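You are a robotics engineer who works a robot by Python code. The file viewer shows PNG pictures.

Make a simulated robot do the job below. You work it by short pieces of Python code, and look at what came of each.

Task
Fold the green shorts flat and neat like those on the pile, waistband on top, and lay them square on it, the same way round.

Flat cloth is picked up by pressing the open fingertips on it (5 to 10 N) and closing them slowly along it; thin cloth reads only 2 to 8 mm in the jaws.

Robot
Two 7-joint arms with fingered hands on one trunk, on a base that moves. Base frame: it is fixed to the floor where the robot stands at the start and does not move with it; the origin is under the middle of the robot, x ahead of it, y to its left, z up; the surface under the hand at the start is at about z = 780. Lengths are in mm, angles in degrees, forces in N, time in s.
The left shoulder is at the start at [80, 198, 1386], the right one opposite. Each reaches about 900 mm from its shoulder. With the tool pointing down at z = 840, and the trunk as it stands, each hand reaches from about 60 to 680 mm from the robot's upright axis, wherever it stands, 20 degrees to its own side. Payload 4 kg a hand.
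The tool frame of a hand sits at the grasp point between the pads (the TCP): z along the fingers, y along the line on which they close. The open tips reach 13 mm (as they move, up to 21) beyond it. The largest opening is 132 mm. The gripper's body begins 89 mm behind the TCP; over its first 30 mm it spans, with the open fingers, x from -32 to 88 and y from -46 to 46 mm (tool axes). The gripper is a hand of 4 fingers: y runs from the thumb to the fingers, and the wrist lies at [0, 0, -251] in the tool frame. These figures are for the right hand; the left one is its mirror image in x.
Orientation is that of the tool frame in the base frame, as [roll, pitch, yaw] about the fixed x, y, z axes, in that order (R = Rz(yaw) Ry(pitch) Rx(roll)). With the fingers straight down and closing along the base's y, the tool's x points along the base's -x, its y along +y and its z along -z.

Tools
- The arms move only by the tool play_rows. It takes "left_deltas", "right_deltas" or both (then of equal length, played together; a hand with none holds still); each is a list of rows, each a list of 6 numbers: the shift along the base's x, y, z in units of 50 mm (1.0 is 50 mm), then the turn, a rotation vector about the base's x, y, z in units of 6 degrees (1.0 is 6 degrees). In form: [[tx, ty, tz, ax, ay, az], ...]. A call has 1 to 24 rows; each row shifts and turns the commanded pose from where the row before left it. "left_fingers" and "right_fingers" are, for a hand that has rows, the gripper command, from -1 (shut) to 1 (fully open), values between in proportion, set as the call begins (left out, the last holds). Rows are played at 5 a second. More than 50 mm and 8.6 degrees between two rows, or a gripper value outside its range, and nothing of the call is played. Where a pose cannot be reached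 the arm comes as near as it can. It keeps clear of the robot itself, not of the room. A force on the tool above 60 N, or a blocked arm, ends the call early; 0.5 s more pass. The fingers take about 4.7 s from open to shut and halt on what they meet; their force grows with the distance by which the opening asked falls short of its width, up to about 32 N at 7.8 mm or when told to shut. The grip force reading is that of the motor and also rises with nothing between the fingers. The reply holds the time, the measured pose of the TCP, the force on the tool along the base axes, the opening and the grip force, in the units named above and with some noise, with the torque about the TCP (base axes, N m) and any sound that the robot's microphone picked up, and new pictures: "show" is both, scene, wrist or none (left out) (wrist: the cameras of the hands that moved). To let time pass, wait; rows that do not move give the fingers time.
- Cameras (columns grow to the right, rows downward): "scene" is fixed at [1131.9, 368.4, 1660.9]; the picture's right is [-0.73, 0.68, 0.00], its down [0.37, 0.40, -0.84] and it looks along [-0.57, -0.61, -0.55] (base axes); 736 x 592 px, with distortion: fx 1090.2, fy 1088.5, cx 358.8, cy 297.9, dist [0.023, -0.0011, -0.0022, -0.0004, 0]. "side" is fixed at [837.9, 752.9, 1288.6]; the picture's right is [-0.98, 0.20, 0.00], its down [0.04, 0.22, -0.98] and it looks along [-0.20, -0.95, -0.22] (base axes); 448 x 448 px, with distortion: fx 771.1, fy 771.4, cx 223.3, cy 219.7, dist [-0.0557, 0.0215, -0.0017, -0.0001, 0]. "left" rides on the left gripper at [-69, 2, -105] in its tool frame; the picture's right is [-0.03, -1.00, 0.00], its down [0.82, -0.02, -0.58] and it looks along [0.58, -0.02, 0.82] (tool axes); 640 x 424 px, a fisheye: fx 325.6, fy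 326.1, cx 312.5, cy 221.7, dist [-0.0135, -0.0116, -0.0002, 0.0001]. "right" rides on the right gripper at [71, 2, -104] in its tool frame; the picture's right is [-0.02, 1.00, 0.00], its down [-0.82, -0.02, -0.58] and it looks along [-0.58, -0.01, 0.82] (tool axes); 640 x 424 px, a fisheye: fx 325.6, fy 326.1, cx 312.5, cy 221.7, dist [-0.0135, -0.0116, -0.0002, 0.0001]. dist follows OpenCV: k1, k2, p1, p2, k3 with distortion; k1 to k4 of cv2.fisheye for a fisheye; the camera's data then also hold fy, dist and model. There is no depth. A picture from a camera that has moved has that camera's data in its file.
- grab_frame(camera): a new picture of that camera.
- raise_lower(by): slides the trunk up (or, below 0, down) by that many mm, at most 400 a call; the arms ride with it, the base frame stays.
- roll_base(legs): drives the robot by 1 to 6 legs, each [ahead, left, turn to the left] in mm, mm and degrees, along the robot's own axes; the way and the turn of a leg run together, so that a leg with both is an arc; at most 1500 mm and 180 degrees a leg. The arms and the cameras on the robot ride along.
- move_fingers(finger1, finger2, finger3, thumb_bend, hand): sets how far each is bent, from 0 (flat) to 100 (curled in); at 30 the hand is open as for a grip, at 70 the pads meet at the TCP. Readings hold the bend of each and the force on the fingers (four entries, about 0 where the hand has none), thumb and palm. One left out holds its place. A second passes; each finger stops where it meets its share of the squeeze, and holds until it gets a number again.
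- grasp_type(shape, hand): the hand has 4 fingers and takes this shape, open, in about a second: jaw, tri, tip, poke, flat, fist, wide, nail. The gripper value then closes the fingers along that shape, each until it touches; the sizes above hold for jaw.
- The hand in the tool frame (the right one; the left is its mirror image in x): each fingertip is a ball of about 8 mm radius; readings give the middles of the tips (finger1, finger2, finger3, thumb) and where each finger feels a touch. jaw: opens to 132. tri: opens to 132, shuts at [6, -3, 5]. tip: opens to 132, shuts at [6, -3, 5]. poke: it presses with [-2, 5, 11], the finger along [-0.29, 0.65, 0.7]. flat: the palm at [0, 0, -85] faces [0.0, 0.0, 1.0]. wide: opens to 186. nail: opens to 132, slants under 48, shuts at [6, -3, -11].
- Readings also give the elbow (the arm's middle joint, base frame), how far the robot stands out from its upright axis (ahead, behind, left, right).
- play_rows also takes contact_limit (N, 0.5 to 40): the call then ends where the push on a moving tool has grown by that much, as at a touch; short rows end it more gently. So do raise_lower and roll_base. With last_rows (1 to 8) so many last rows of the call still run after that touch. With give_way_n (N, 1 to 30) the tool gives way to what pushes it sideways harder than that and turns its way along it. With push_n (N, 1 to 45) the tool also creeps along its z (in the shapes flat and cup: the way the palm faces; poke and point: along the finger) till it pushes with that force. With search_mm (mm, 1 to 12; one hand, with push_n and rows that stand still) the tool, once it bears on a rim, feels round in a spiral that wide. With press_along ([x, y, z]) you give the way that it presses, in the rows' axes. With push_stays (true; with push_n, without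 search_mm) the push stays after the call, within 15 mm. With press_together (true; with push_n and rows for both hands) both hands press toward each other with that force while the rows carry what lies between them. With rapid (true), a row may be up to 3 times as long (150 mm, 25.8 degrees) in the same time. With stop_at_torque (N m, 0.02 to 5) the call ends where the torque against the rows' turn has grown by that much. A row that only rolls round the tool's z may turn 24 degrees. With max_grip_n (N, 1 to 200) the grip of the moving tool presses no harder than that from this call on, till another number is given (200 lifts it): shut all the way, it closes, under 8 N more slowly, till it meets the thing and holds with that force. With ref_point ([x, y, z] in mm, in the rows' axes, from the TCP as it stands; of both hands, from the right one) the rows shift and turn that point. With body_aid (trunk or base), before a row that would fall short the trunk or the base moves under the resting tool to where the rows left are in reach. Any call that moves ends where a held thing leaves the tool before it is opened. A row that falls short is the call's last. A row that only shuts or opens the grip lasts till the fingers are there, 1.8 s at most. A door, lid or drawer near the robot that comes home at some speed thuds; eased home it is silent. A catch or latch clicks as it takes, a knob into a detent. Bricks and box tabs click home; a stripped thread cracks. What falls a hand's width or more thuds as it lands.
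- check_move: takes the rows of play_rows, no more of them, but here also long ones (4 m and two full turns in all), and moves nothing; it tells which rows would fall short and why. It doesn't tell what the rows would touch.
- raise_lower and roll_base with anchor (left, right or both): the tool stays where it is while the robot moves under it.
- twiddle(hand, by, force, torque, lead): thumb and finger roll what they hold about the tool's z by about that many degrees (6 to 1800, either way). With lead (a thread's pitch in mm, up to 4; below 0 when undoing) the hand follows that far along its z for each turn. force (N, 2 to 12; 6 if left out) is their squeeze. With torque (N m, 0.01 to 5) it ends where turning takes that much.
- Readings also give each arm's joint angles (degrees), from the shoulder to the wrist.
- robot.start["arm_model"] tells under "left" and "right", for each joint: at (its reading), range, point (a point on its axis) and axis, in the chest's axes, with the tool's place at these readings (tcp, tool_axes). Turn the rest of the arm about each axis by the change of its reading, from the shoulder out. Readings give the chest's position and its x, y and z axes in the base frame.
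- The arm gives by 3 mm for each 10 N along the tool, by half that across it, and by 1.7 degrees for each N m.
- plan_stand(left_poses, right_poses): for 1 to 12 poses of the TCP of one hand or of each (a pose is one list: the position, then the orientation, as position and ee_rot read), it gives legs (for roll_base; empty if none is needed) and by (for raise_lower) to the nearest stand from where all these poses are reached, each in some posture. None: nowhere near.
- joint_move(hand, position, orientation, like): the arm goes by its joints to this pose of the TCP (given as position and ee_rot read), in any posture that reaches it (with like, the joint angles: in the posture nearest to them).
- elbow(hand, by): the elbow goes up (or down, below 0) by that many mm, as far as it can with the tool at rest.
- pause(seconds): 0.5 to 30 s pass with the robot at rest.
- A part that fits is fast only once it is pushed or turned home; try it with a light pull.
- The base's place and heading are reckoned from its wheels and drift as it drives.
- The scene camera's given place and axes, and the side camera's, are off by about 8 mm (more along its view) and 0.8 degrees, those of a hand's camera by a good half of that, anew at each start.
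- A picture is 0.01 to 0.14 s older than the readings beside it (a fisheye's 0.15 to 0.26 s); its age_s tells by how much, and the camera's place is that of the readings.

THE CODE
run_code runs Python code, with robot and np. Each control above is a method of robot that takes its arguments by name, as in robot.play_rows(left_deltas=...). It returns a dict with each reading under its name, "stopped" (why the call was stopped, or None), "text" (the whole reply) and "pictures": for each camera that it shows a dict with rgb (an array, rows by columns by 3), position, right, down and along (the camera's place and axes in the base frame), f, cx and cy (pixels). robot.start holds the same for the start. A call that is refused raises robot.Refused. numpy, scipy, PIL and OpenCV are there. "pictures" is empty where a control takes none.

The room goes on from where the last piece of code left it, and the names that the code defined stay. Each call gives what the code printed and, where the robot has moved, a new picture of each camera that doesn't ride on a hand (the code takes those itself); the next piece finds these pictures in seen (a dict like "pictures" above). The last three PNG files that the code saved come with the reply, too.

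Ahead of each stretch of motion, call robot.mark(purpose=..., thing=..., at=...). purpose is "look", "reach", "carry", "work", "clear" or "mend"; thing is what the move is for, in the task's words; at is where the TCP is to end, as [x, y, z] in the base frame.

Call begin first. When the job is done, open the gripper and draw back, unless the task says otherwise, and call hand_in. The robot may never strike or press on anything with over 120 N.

Request:
begin()

```text
The code runs in /workdir/runs/start0.
clock: 0.0
left_position: [548.5, -31.6, 1055.4]
left_ee_rot: [179.9, -0.1, 180.0]
left_force: [0.0, 0.0, 0.0]
left_moment: [0.0, 0.0, 0.0]
left_grip_width: 131.9
left_gripper_force: 0.1
left_shape: jaw
left_bend: [30.0, 30.0, 30.0, 30.0]
left_finger forces: [0.0, 0.1, 0.0, 0.0, 0.0, 0.1]
left_fingertips: [[-18.4, 74.3, 5.1], [17.8, 74.6, 4.4], [18.1, -73.7, 5.5], [-18.5, -73.7, 5.3]]
left_joint angles: [-26.1, 16.5, 68.5, 23.4, 126.9, 138.8, -117.0]
left_elbow: [276.0, 102.0, 1246.0]
right_position: [356.1, -378.6, 1011.5]
right_ee_rot: [179.9, -0.1, -180.0]
right_force: [0.0, 0.0, 0.0]
right_moment: [0.0, 0.0, 0.0]
right_grip_width: 131.9
right_gripper_force: 0.1
right_shape: jaw
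right_bend: [30.0, 30.0, 30.0, 30.0]
right_finger forces: [0.0, 0.1, 0.0, 0.0, 0.1, 0.0]
right_fingertips: [[17.8, 73.7, 5.1], [-18.0, 74.1, 4.9], [-18.5, -74.3, 5.1], [18.0, -73.5, 5.0]]
right_joint angles: [33.3, -41.3, 87.6, 68.2, 116.0, 152.6, -7.4]
right_elbow: [110.0, -217.0, 1170.0]
trunk travel left (down, up): [-796.0, 44.0]
robot x, y, heading: [0.6, -3.0, -0.1]
stands out: [640.0, 280.0, 290.0, 460.0]
chest position: [2.7, -1.4, 1386.0]
chest axes: [[1.0, 0.0, -0.0019], [0.0, 1.0, 0.001], [0.0019, -0.001, 1.0]]
at 0 s; pictures: scene, side
```

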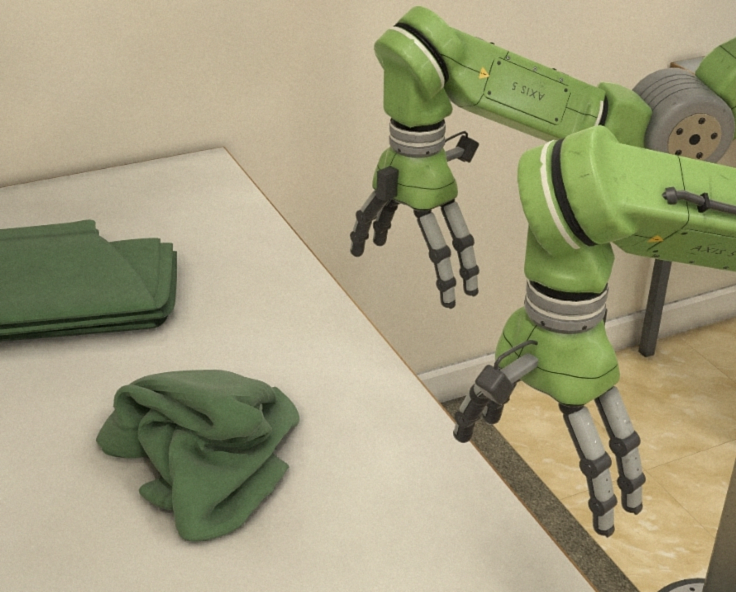

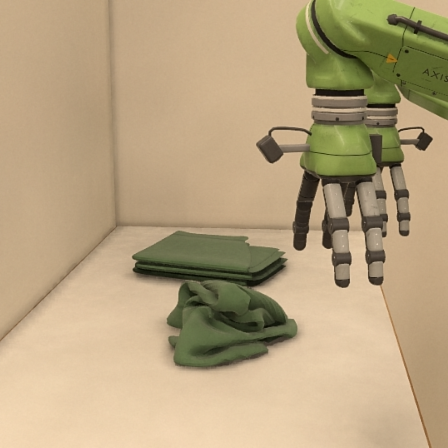

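```python
import numpy as np, cv2, json
from PIL import Image
print(robot.start.keys())
for k,v in robot.start.items():
    if k not in ('pictures','text'): print(k, v)
P={}
for c in ['scene','side','left','right']:
    r=robot.grab_frame(camera=c)
    print(c, r.keys())
    p=r['pictures'][c]; P[c]=p
    print({k:v for k,v in p.items() if k!='rgb'})
Image.fromarray(P['left']['rgb']).resize((1280,848),Image.LANCZOS).save('l.png')
Image.fromarray(P['right']['rgb']).resize((1280,848),Image.LANCZOS).save('r.png')
Image.fromarray(P['scene']['rgb'][180:560,0:380]).resize((1140,1140),Image.LANCZOS).save('s.png')
```

```text
dict_keys(['stopped', 'text', 'clock', 'left_position', 'left_ee_rot', 'left_force', 'left_moment', 'left_grip_width', 'left_gripper_force', 'left_shape', 'left_bend', 'left_finger forces', 'left_fingertips', 'left_joint angles', 'left_elbow', 'right_position', 'right_ee_rot', 'right_force', 'right_moment', 'right_grip_width', 'right_gripper_force', 'right_shape', 'right_bend', 'right_finger forces', 'right_fingertips', 'right_joint angles', 'right_elbow', 'trunk travel left (down, up)', 'robot x, y, heading', 'stands out', 'chest position', 'chest axes', 'pictures', 'arm_model'])
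stopped None
clock 0.0
left_position [548.5, -31.6, 1055.4]
left_ee_rot [179.9, -0.1, 180.0]
left_force [0.0, 0.0, 0.0]
left_moment [0.0, 0.0, 0.0]
left_grip_width 131.9
left_gripper_force 0.1
left_shape jaw
left_bend [30.0, 30.0, 30.0, 30.0]
left_finger forces [0.0, 0.1, 0.0, 0.0, 0.0, 0.1]
left_fingertips [[-18.4, 74.3, 5.1], [17.8, 74.6, 4.4], [18.1, -73.7, 5.5], [-18.5, -73.7, 5.3]]
left_joint angles [-26.1, 16.5, 68.5, 23.4, 126.9, 138.8, -117.0]
left_elbow [276.0, 102.0, 1246.0]
right_position [356.1, -378.6, 1011.5]
right_ee_rot [179.9, -0.1, -180.0]
right_force [0.0, 0.0, 0.0]
right_moment [0.0, 0.0, 0.0]
right_grip_width 131.9
right_gripper_force 0.1
right_shape jaw
right_bend [30.0, 30.0, 30.0, 30.0]
right_finger forces [0.0, 0.1, 0.0, 0.0, 0.1, 0.0]
right_fingertips [[17.8, 73.7, 5.1], [-18.0, 74.1, 4.9], [-18.5, -74.3, 5.1], [18.0, -73.5, 5.0]]
right_joint angles [33.3, -41.3, 87.6, 68.2, 116.0, 152.6, -7.4]
right_elbow [110.0, -217.0, 1170.0]
trunk travel left (down, up) [-796.0, 44.0]
robot x, y, heading [0.6, -3.0, -0.1]
stands out [640.0, 280.0, 290.0, 460.0]
chest position [2.7, -1.4, 1386.0]
chest axes [[1.0, 0.0, -0.0019], [0.0, 1.0, 0.001], [0.0019, -0.001, 1.0]]
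arm_model {'left': {'at': [-26.07, 16.45, 68.51, 23.38, 126.92, 138.77, -116.97], 'range': [[-107.0, 107.0], [-66.0, 124.0], [-26.0, 95.0], [2.0, 147.0], [-164.0, 164.0], [-164.0, 164.0], [-172.0, 172.0]], 'point': [[77.1, 199.0, 100.1], [77.3, 198.9, 0.1], [120.3, 177.9, -160.9], [273.4, 103.0, -139.4], [366.9, 57.3, -142.6], [543.6, -29.2, -76.9], [543.8, -29.3, -146.9]], 'axis': [[-0.0019, 0.001, 1.0], [-0.4394, -0.8983, 0.0], [-0.4394, -0.8983, 0.0], [-0.4394, -0.8983, 0.0], [-0.8521, 0.4168, -0.3167], [-0.3945, 0.7721, 0.4982], [-0.0029, 0.001, 1.0]], 'slides': [False, False, False, False, False, False, False], 'tcp': [544.4, -29.5, -328.3], 'tool_axes': [[-1.0, -0.0003, -0.0029], [-0.0003, 1.0, -0.001], [0.0029, -0.001, -1.0]]}, 'right': {'at': [33.34, -41.3, 87.61, 68.25, 116.04, 152.62, -7.37], 'range': [[-107.0, 107.0], [-66.0, 124.0], [-26.0, 95.0], [2.0, 147.0], [-164.0, 164.0], [-164.0, 164.0], [-172.0, 172.0]], 'point': [[77.1, -196.0, 100.5], [77.3, -196.1, 0.5], [-15.1, -135.3, -125.9], [107.4, -215.9, -215.6], [194.0, -272.9, -207.5], [351.5, -376.5, -120.9], [351.7, -376.5, -190.9]], 'axis': [[0.0019, -0.001, -1.0], [-0.5496, -0.8354, -0.0002], [-0.5496, -0.8354, -0.0002], [-0.5496, -0.8354, -0.0002], [0.759, -0.4995, 0.4175], [0.8601, -0.1107, -0.498], [0.0025, 0.0, -1.0]], 'slides': [False, False, False, False, False, False, False], 'tcp': [352.1, -376.5, -372.3], 'tool_axes': [[-1.0, -0.0005, -0.0025], [-0.0005, 1.0, 0.0], [0.0025, 0.0, -1.0]]}}
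scene dict_keys(['stopped', 'text', 'taken', 'pictures'])
{'position': array([1131.9,  368.4, 1660.9]), 'right': array([-0.7326,  0.6807,  0.    ]), 'down': array([ 0.3734,  0.4018, -0.8361]), 'along': array([-0.5691, -0.6125, -0.5485]), 'f': 1090.2, 'cx': 358.8, 'cy': 297.9, 'fy': 1088.5, 'dist': array([ 0.023 , -0.0011, -0.0022, -0.0004,  0.    ]), 'model': 'radial', 'age_s': 0.026}
side dict_keys(['stopped', 'text', 'taken', 'pictures'])
{'position': array([ 837.9,  752.9, 1288.6]), 'right': array([-0.9792,  0.2028,  0.    ]), 'down': array([ 0.045 ,  0.2172, -0.9751]), 'along': array([-0.1978, -0.9548, -0.2218]), 'f': 771.1, 'cx': 223.3, 'cy': 219.7, 'fy': 771.4, 'dist': array([-0.0557,  0.0215, -0.0017, -0.0001,  0.    ]), 'model': 'radial', 'age_s': 0.029}
left dict_keys(['stopped', 'text', 'taken', 'pictures'])
{'position': array([ 618. ,  -29.9, 1159.6]), 'right': array([ 0.0268, -0.9997, -0.0013]), 'down': array([-0.8156, -0.0225,  0.5783]), 'along': array([-0.578 , -0.0144, -0.8159]), 'f': 325.6, 'cx': 312.5, 'cy': 221.7, 'fy': 326.1, 'dist': array([-0.0135, -0.0116, -0.0002,  0.0001]), 'model': 'fisheye', 'age_s': 0.189}
right dict_keys(['stopped', 'text', 'taken', 'pictures'])
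{'position': array([ 285.8, -376.2, 1113.6]), 'right': array([0.0237, 0.9997, 0.0025]), 'down': array([ 0.8169, -0.0208,  0.5764]), 'along': array([ 0.5763, -0.0117, -0.8172]), 'f': 325.6, 'cx': 312.5, 'cy': 221.7, 'fy': 326.1, 'dist': array([-0.0135, -0.0116, -0.0002,  0.0001]), 'model': 'fisheye', 'age_s': 0.209}
at 0 s; pictures: l.png, r.png, s.png
```

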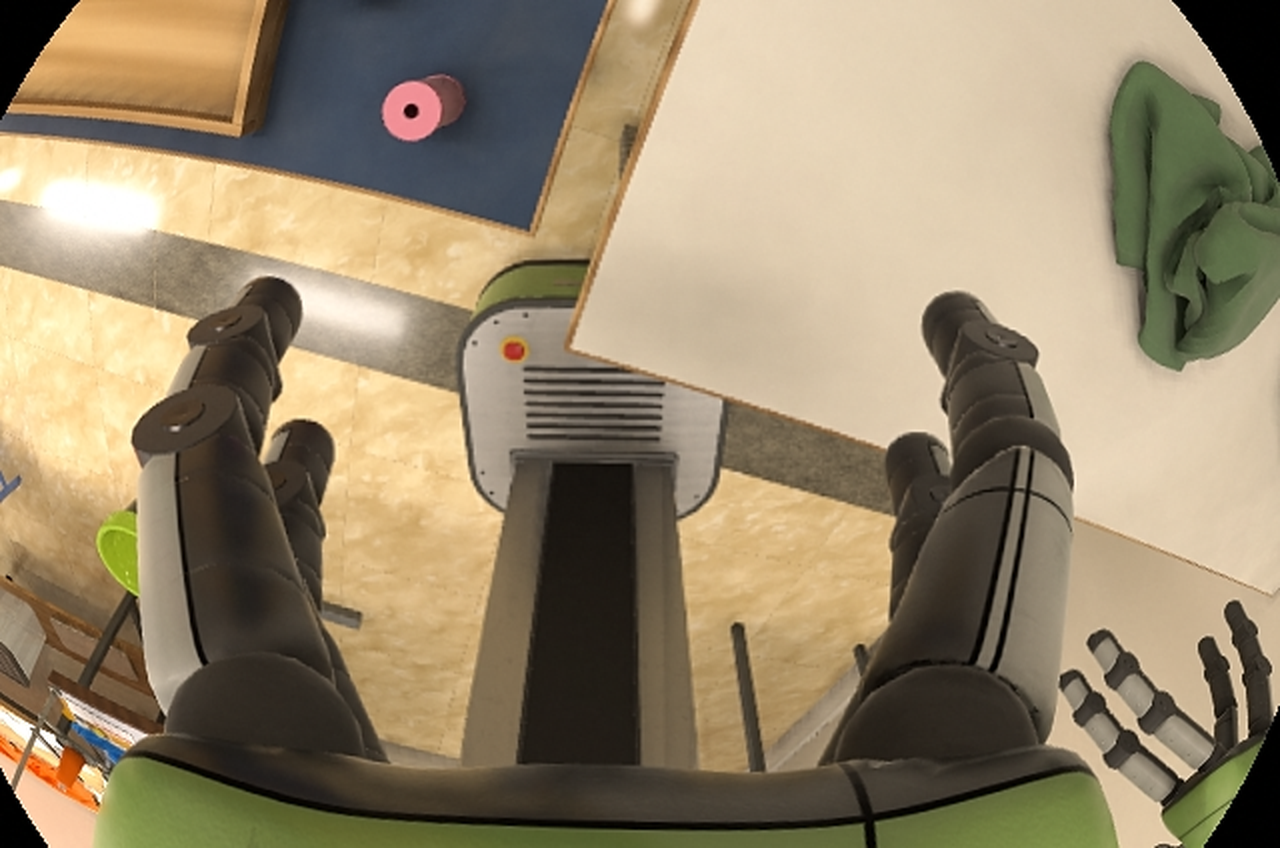

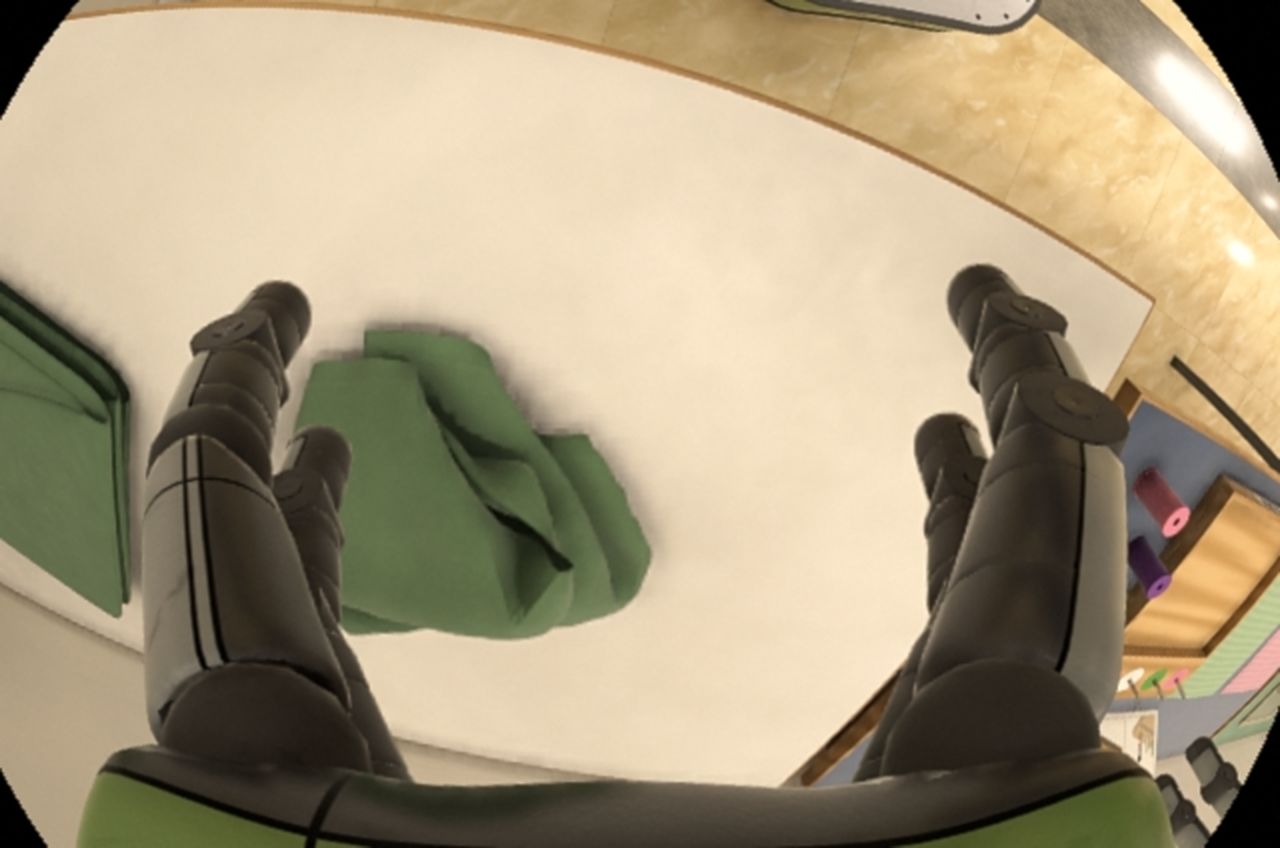

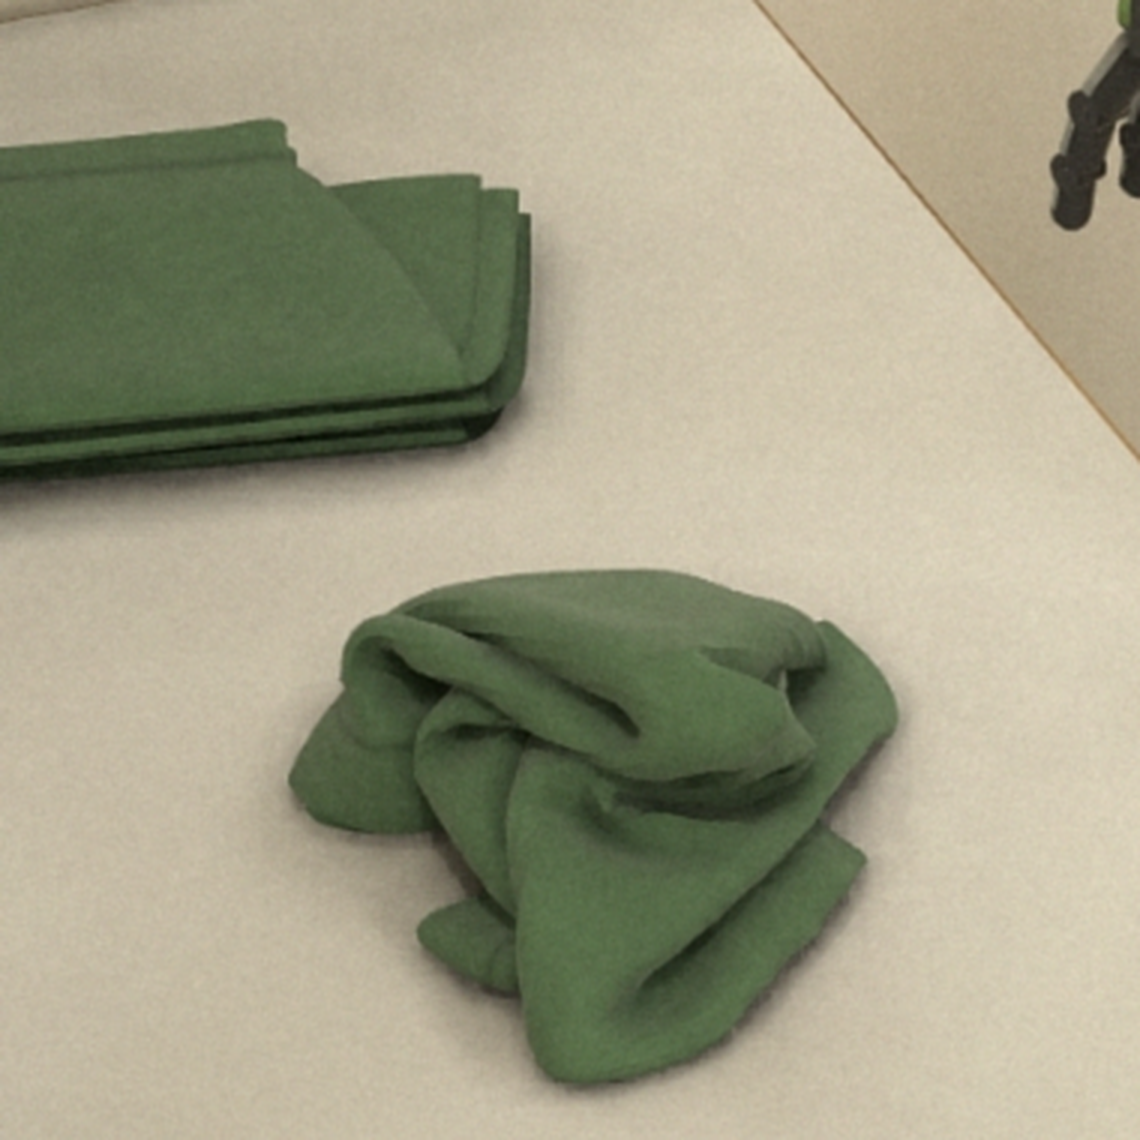

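```python
from scipy.spatial.transform import Rotation as Rot
def grab(c,n=6):
    ims=[];
    for i in range(n):
        p=robot.grab_frame(camera=c)['pictures'][c]; ims.append(p['rgb'].astype(np.float32))
    p=dict(p); p['rgb']=np.clip(np.mean(ims,0),0,255).astype(np.uint8); p['rgbf']=np.mean(ims,0); return p
def Kd(p):
    return np.array([[p['f'],0,p['cx']],[0,p.get('fy',p['f']),p['cy']],[0,0,1.]]), np.array(p['dist'],float)
def Rm(p): return np.array([p['right'],p['down'],p['along']],float)
def proj(p,X):
    X=np.asarray(X,float).reshape(-1,3); C=(X-np.array(p['position']))@Rm(p).T
    K,d=Kd(p)
    if p['model']=='fisheye':
        r=np.hypot(C[:,0],C[:,1]); th=np.arctan2(r,C[:,2])
        td=th*(1+d[0]*th**2+d[1]*th**4+d[2]*th**6+d[3]*th**8)
        s=td/np.maximum(r,1e-9); x=C[:,0]*s; y=C[:,1]*s
        bad=th>1.35
    else:
        a=C[:,0]/C[:,2]; b=C[:,1]/C[:,2]; r2=a*a+b*b
        k=1+d[0]*r2+d[1]*r2**2+d[4]*r2**3
        x=a*k+2*d[2]*a*b+d[3]*(r2+2*a*a); y=b*k+d[2]*(r2+2*b*b)+2*d[3]*a*b
        bad=(C[:,2]<=0)|(r2>1)
    uv=np.c_[K[0,0]*x+K[0,2],K[1,1]*y+K[1,2]]; uv[bad]=-1e4
    return uv
def ray(p,uv):
    uv=np.asarray(uv,float).reshape(-1,2); K,d=Kd(p)
    if p['model']=='fisheye':
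        x=(uv[:,0]-K[0,2])/K[0,0]; y=(uv[:,1]-K[1,2])/K[1,1]; td=np.hypot(x,y); th=td.copy()
        for i in range(20):
            th=td/(1+d[0]*th**2+d[1]*th**4+d[2]*th**6+d[3]*th**8)
        s=np.sin(th)/np.maximum(td,1e-9); C=np.c_[x*s,y*s,np.cos(th)]
    else:
        u=cv2.undistortPoints(uv.reshape(-1,1,2),K,d).reshape(-1,2); C=np.c_[u,np.ones(len(u))]; C/=np.linalg.norm(C,axis=1)[:,None]
    return C@Rm(p)
def onz(p,uv,z):
    D=ray(p,uv); o=np.array(p['position']); t=(z-o[2])/D[:,2]; return o+D*t[:,None]
def tri(obs):
    A=np.zeros((3,3)); b=np.zeros(3); L=[]
    for p,uv in obs:
        d=ray(p,uv)[0]; M=np.eye(3)-np.outer(d,d); A+=M; b+=M@np.array(p['position']); L.append((M,np.array(p['position'])))
    X=np.linalg.solve(A,b); return X,[round(float(np.linalg.norm(M@(X-o))),1) for M,o in L]
def top(p,z=780,xr=(100,1100),yr=(-1000,300),s=1.0,grid=100):
    # x up, y left
    xs=np.arange(xr[1],xr[0],-1/s); ys=np.arange(yr[1],yr[0],-1/s)
    Y,X=np.meshgrid(ys,xs); uv=proj(p,np.c_[X.ravel(),Y.ravel(),np.full(X.size,z)]).astype(np.float32)
    im=cv2.remap(p['rgb'],uv[:,0].reshape(X.shape),uv[:,1].reshape(X.shape),cv2.INTER_CUBIC)
    im=np.ascontiguousarray(im)
    if grid:
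        ov=im.copy()
        for x in range(int(np.ceil(xr[0]/grid))*grid,xr[1],grid):
            r=int((xr[1]-x)*s); cv2.line(ov,(0,r),(im.shape[1],r),(0,0,255),1); cv2.putText(im,str(x),(2,r-2),0,0.45,(255,0,0),1);cv2.putText(ov,str(x),(2,r-2),0,0.45,(255,0,0),1)
        for y in range(int(np.ceil(yr[0]/grid))*grid,yr[1],grid):
            c=int((yr[1]-y)*s); cv2.line(ov,(c,0),(c,im.shape[0]),(0,0,255),1); cv2.putText(im,str(y),(c+2,12),0,0.45,(255,0,0),1);cv2.putText(ov,str(y),(c+2,12),0,0.45,(255,0,0),1)
        im=cv2.addWeighted(im,0.75,ov,0.25,0)
    return im
def sv(im,n): Image.fromarray(im).save(n)
for c in P: P[c]=grab(c,8)
P0=dict(P)
sv(top(P['scene']),'a.png'); sv(top(P['side']),'b.png'); sv(top(P['right']),'c.png')
```

```text
at 0 s; pictures: a.png, b.png, c.png
```

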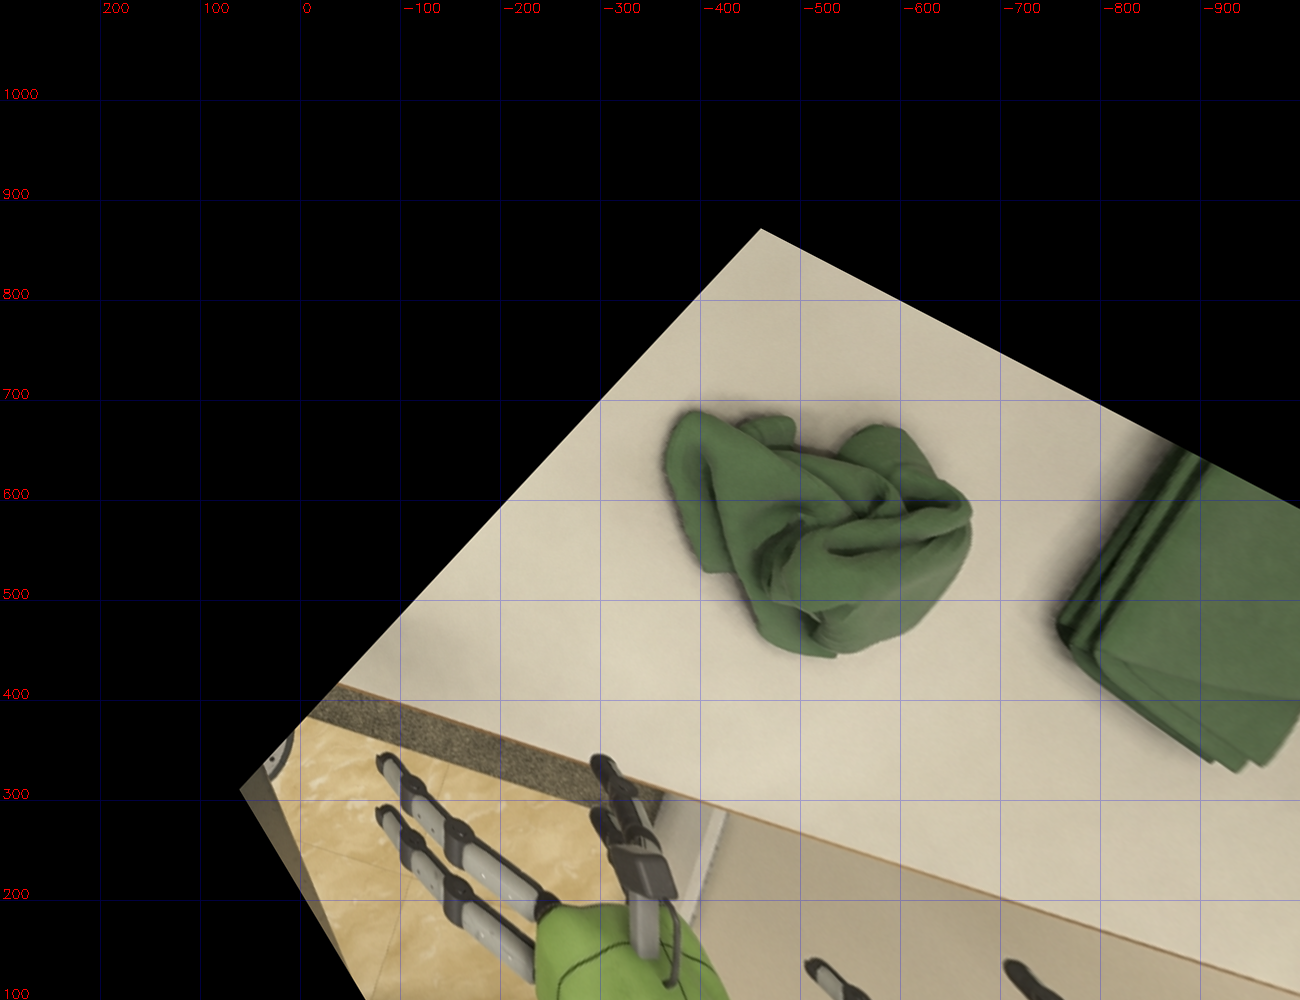

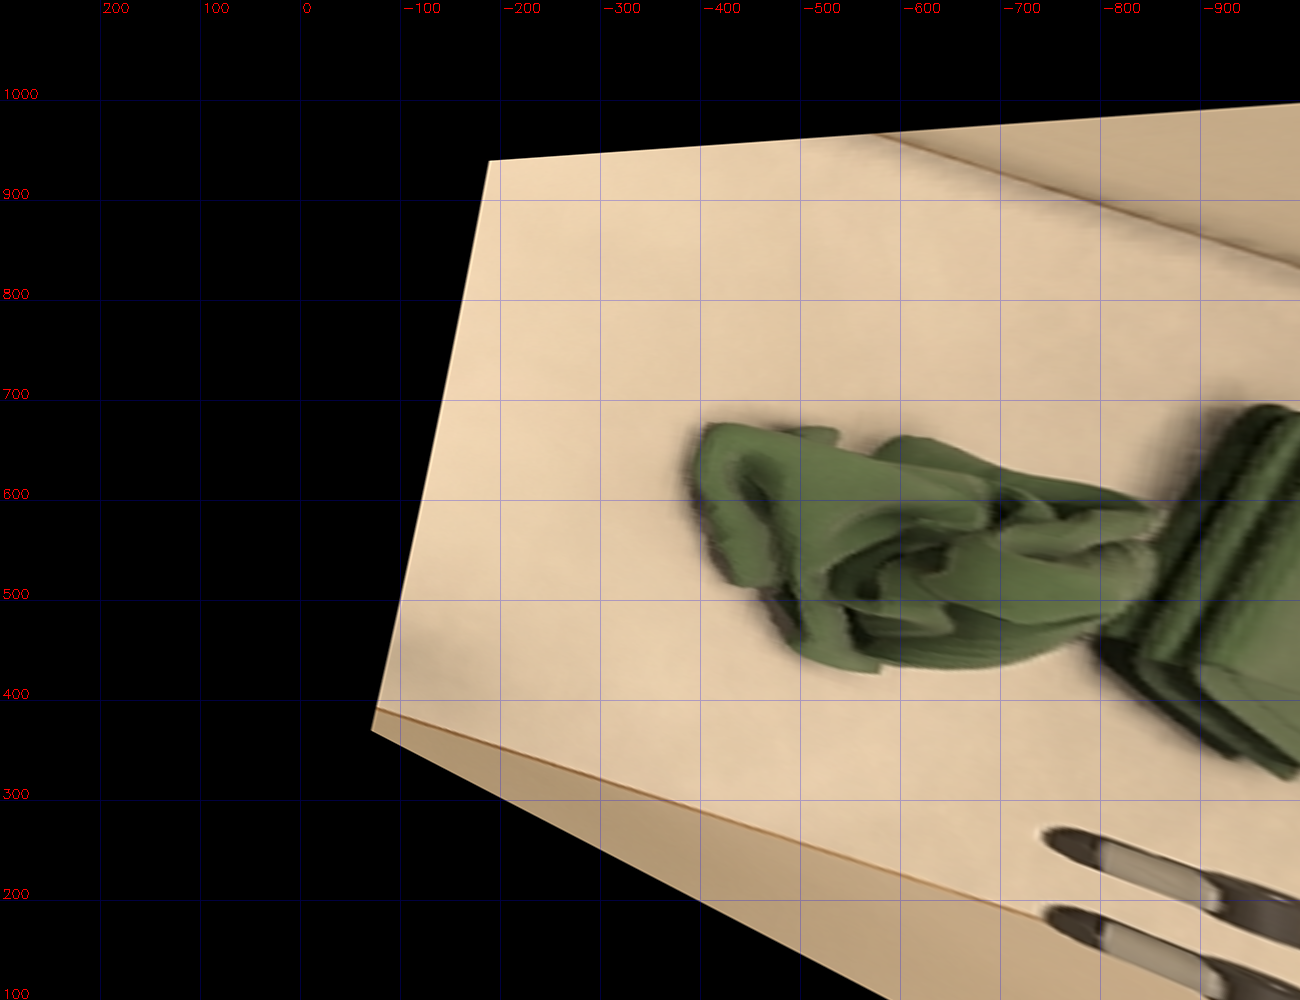

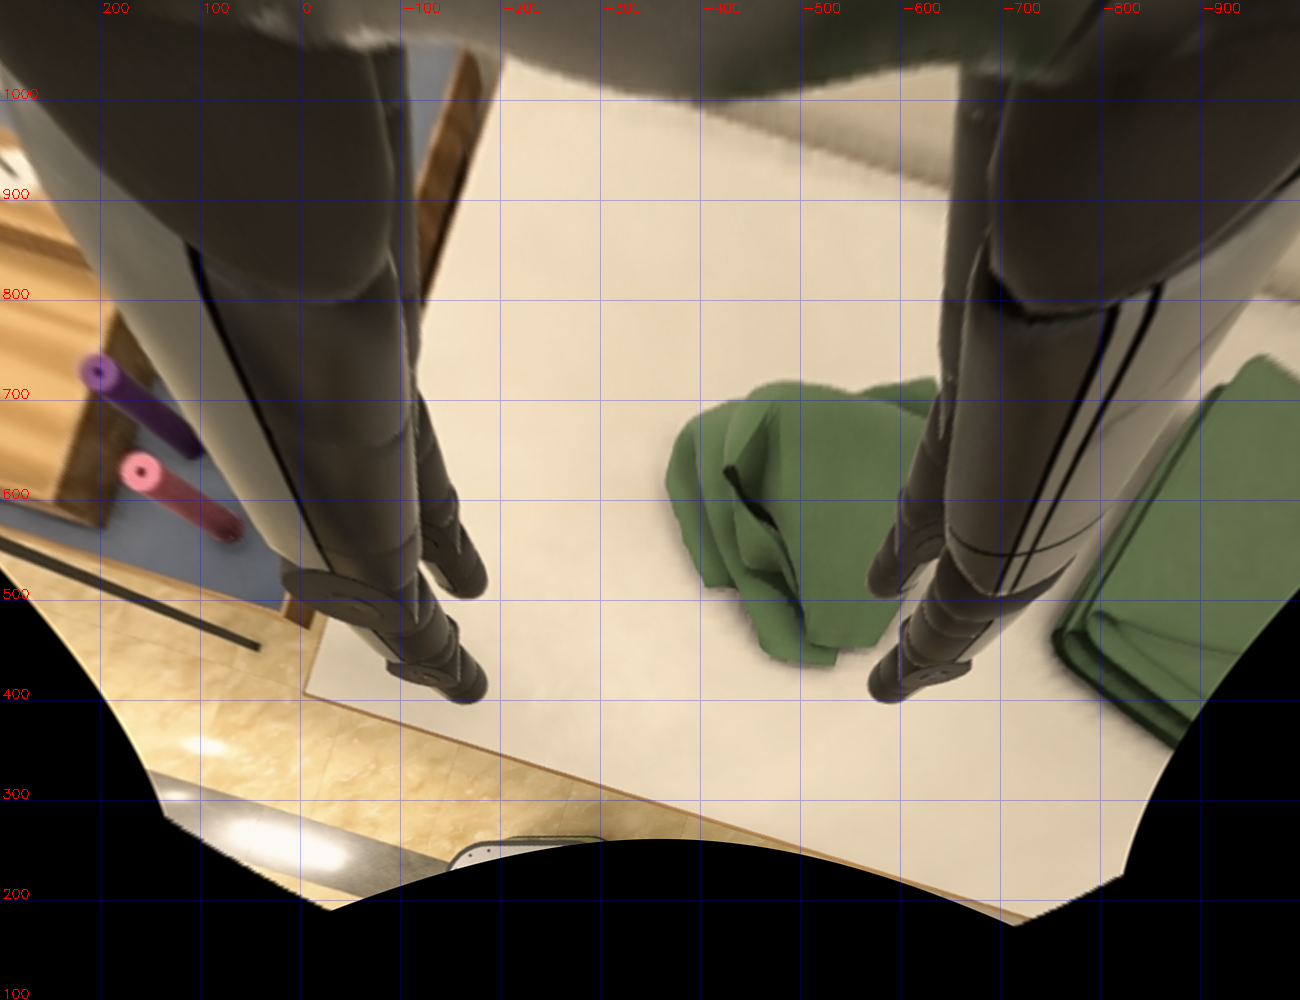

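```python
sv(top(P['scene'],xr=(-100,1100),yr=(-1500,100),s=0.8),'a.png')
sv(top(P['left'],xr=(100,1100),yr=(-1000,300),s=1),'b.png')
def crop(p,x0,y0,x1,y1,k,gam=1.0,grid=0):
    im=p.get('rgbf',p['rgb'].astype(np.float32))[y0:y1,x0:x1]
    im=cv2.resize(im.astype(np.float32),None,fx=k,fy=k,interpolation=cv2.INTER_CUBIC)
    im=np.clip(255*(np.clip(im,0,255)/255)**gam,0,255).astype(np.uint8)
    if grid:
        for x in range(int(np.ceil(x0/grid))*grid,x1,grid):
            c=int((x-x0+.5)*k); cv2.line(im,(c,0),(c,8),(255,0,0),1); cv2.putText(im,str(x),(c+2,20),0,0.4,(255,0,0),1)
        for y in range(int(np.ceil(y0/grid))*grid,y1,grid):
            c=int((y-y0+.5)*k); cv2.line(im,(0,c),(8,c),(255,0,0),1); cv2.putText(im,str(y),(10,c+4),0,0.4,(255,0,0),1)
    return im
sv(crop(P['side'],110,210,320,380,6,0.7,20),'c.png')
```

```text
at 0 s; pictures: a.png, b.png, c.png
```

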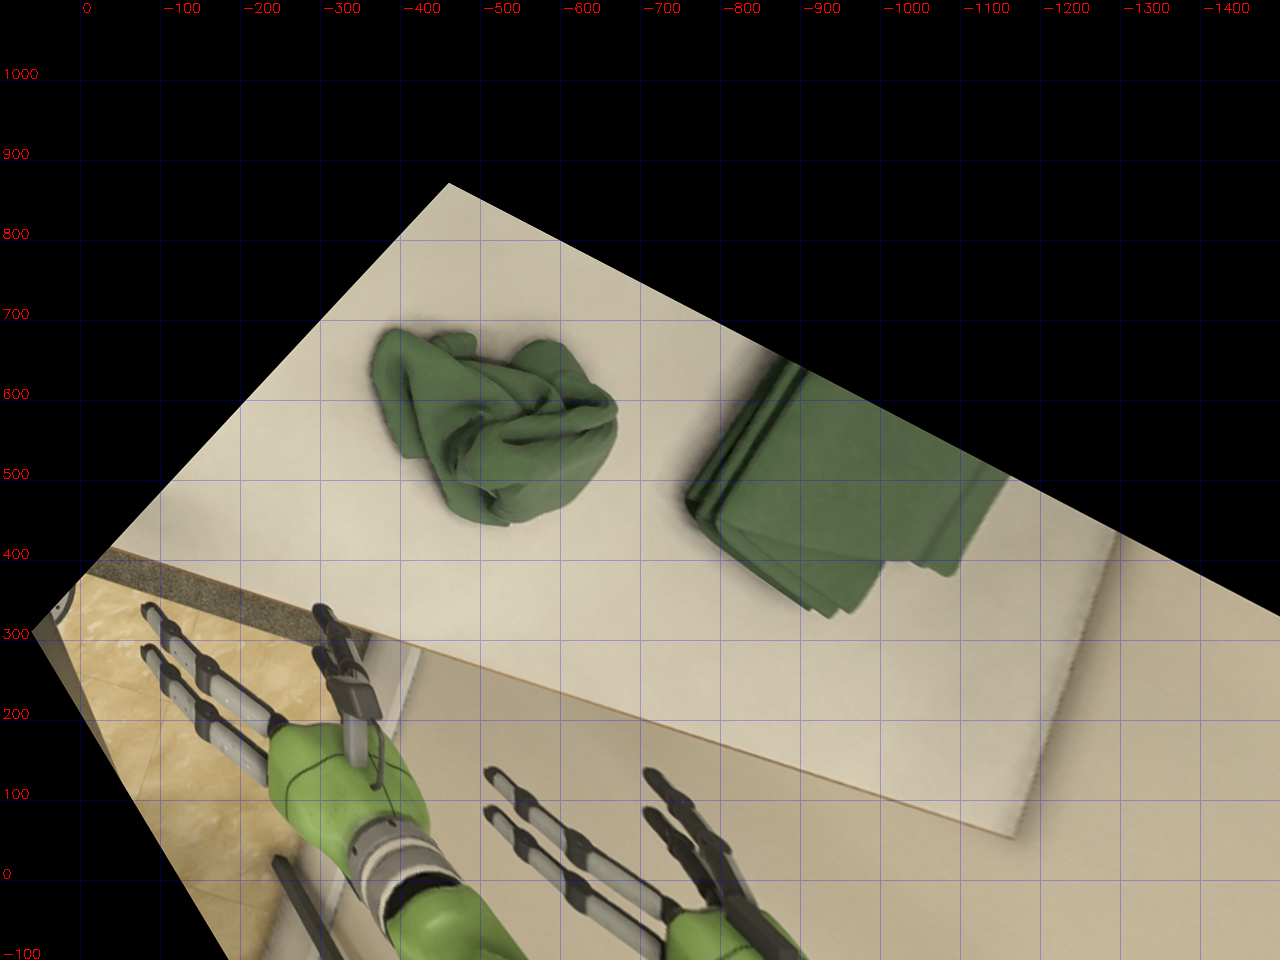

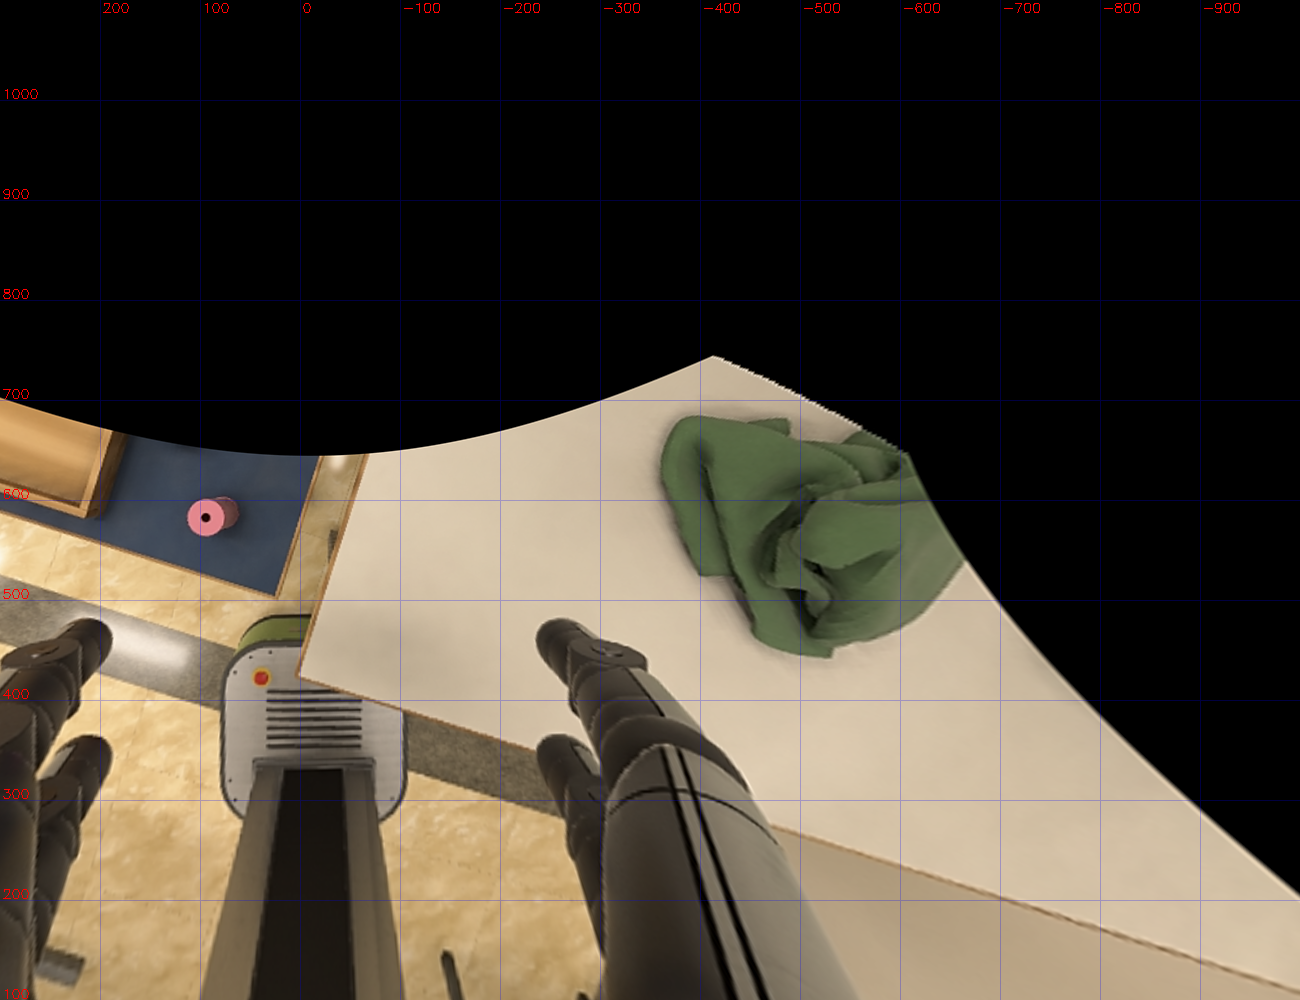

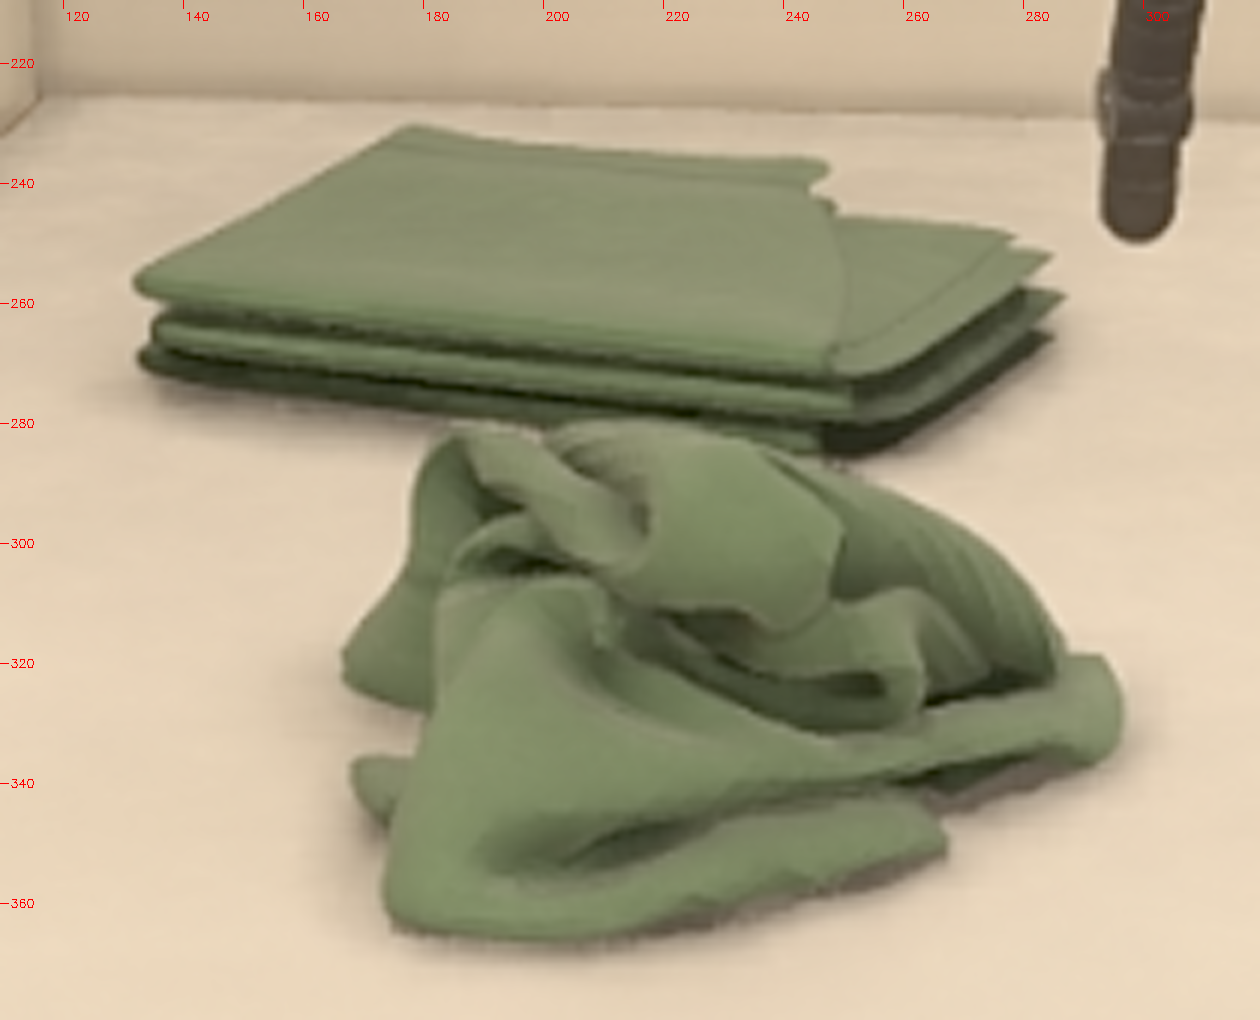

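```python
for c in P: P[c]=grab(c,16)
P0=dict(P)
def enh(p,x0,y0,x1,y1,k,lo=20,hi=140,grid=20):
    im=p['rgbf'][y0:y1,x0:x1,1]*0.6+p['rgbf'][y0:y1,x0:x1,0]*0.25+p['rgbf'][y0:y1,x0:x1,2]*0.15
    im=cv2.resize(im.astype(np.float32),None,fx=k,fy=k,interpolation=cv2.INTER_CUBIC)
    im=im+1.0*(im-cv2.GaussianBlur(im,(0,0),2.5*k))
    im=np.clip((im-lo)/(hi-lo)*255,0,255).astype(np.uint8); im=np.dstack([im]*3).copy()
    if grid:
        for x in range(int(np.ceil(x0/grid))*grid,x1,grid):
            c=int((x-x0+.5)*k); cv2.line(im,(c,0),(c,8),(255,0,0),1); cv2.putText(im,str(x),(c+2,20),0,0.4,(255,0,0),1)
        for y in range(int(np.ceil(y0/grid))*grid,y1,grid):
            c=int((y-y0+.5)*k); cv2.line(im,(0,c),(8,c),(255,0,0),1); cv2.putText(im,str(y),(10,c+4),0,0.4,(255,0,0),1)
    return im
sv(enh(P['scene'],85,355,315,555,5.5),'a.png')
sv(enh(P['scene'],0,205,200,350,6),'b.png')
sv(enh(P['right'],130,150,340,330,6,30,160),'c.png')
```

```text
at 0 s; pictures: a.png, b.png, c.png
```

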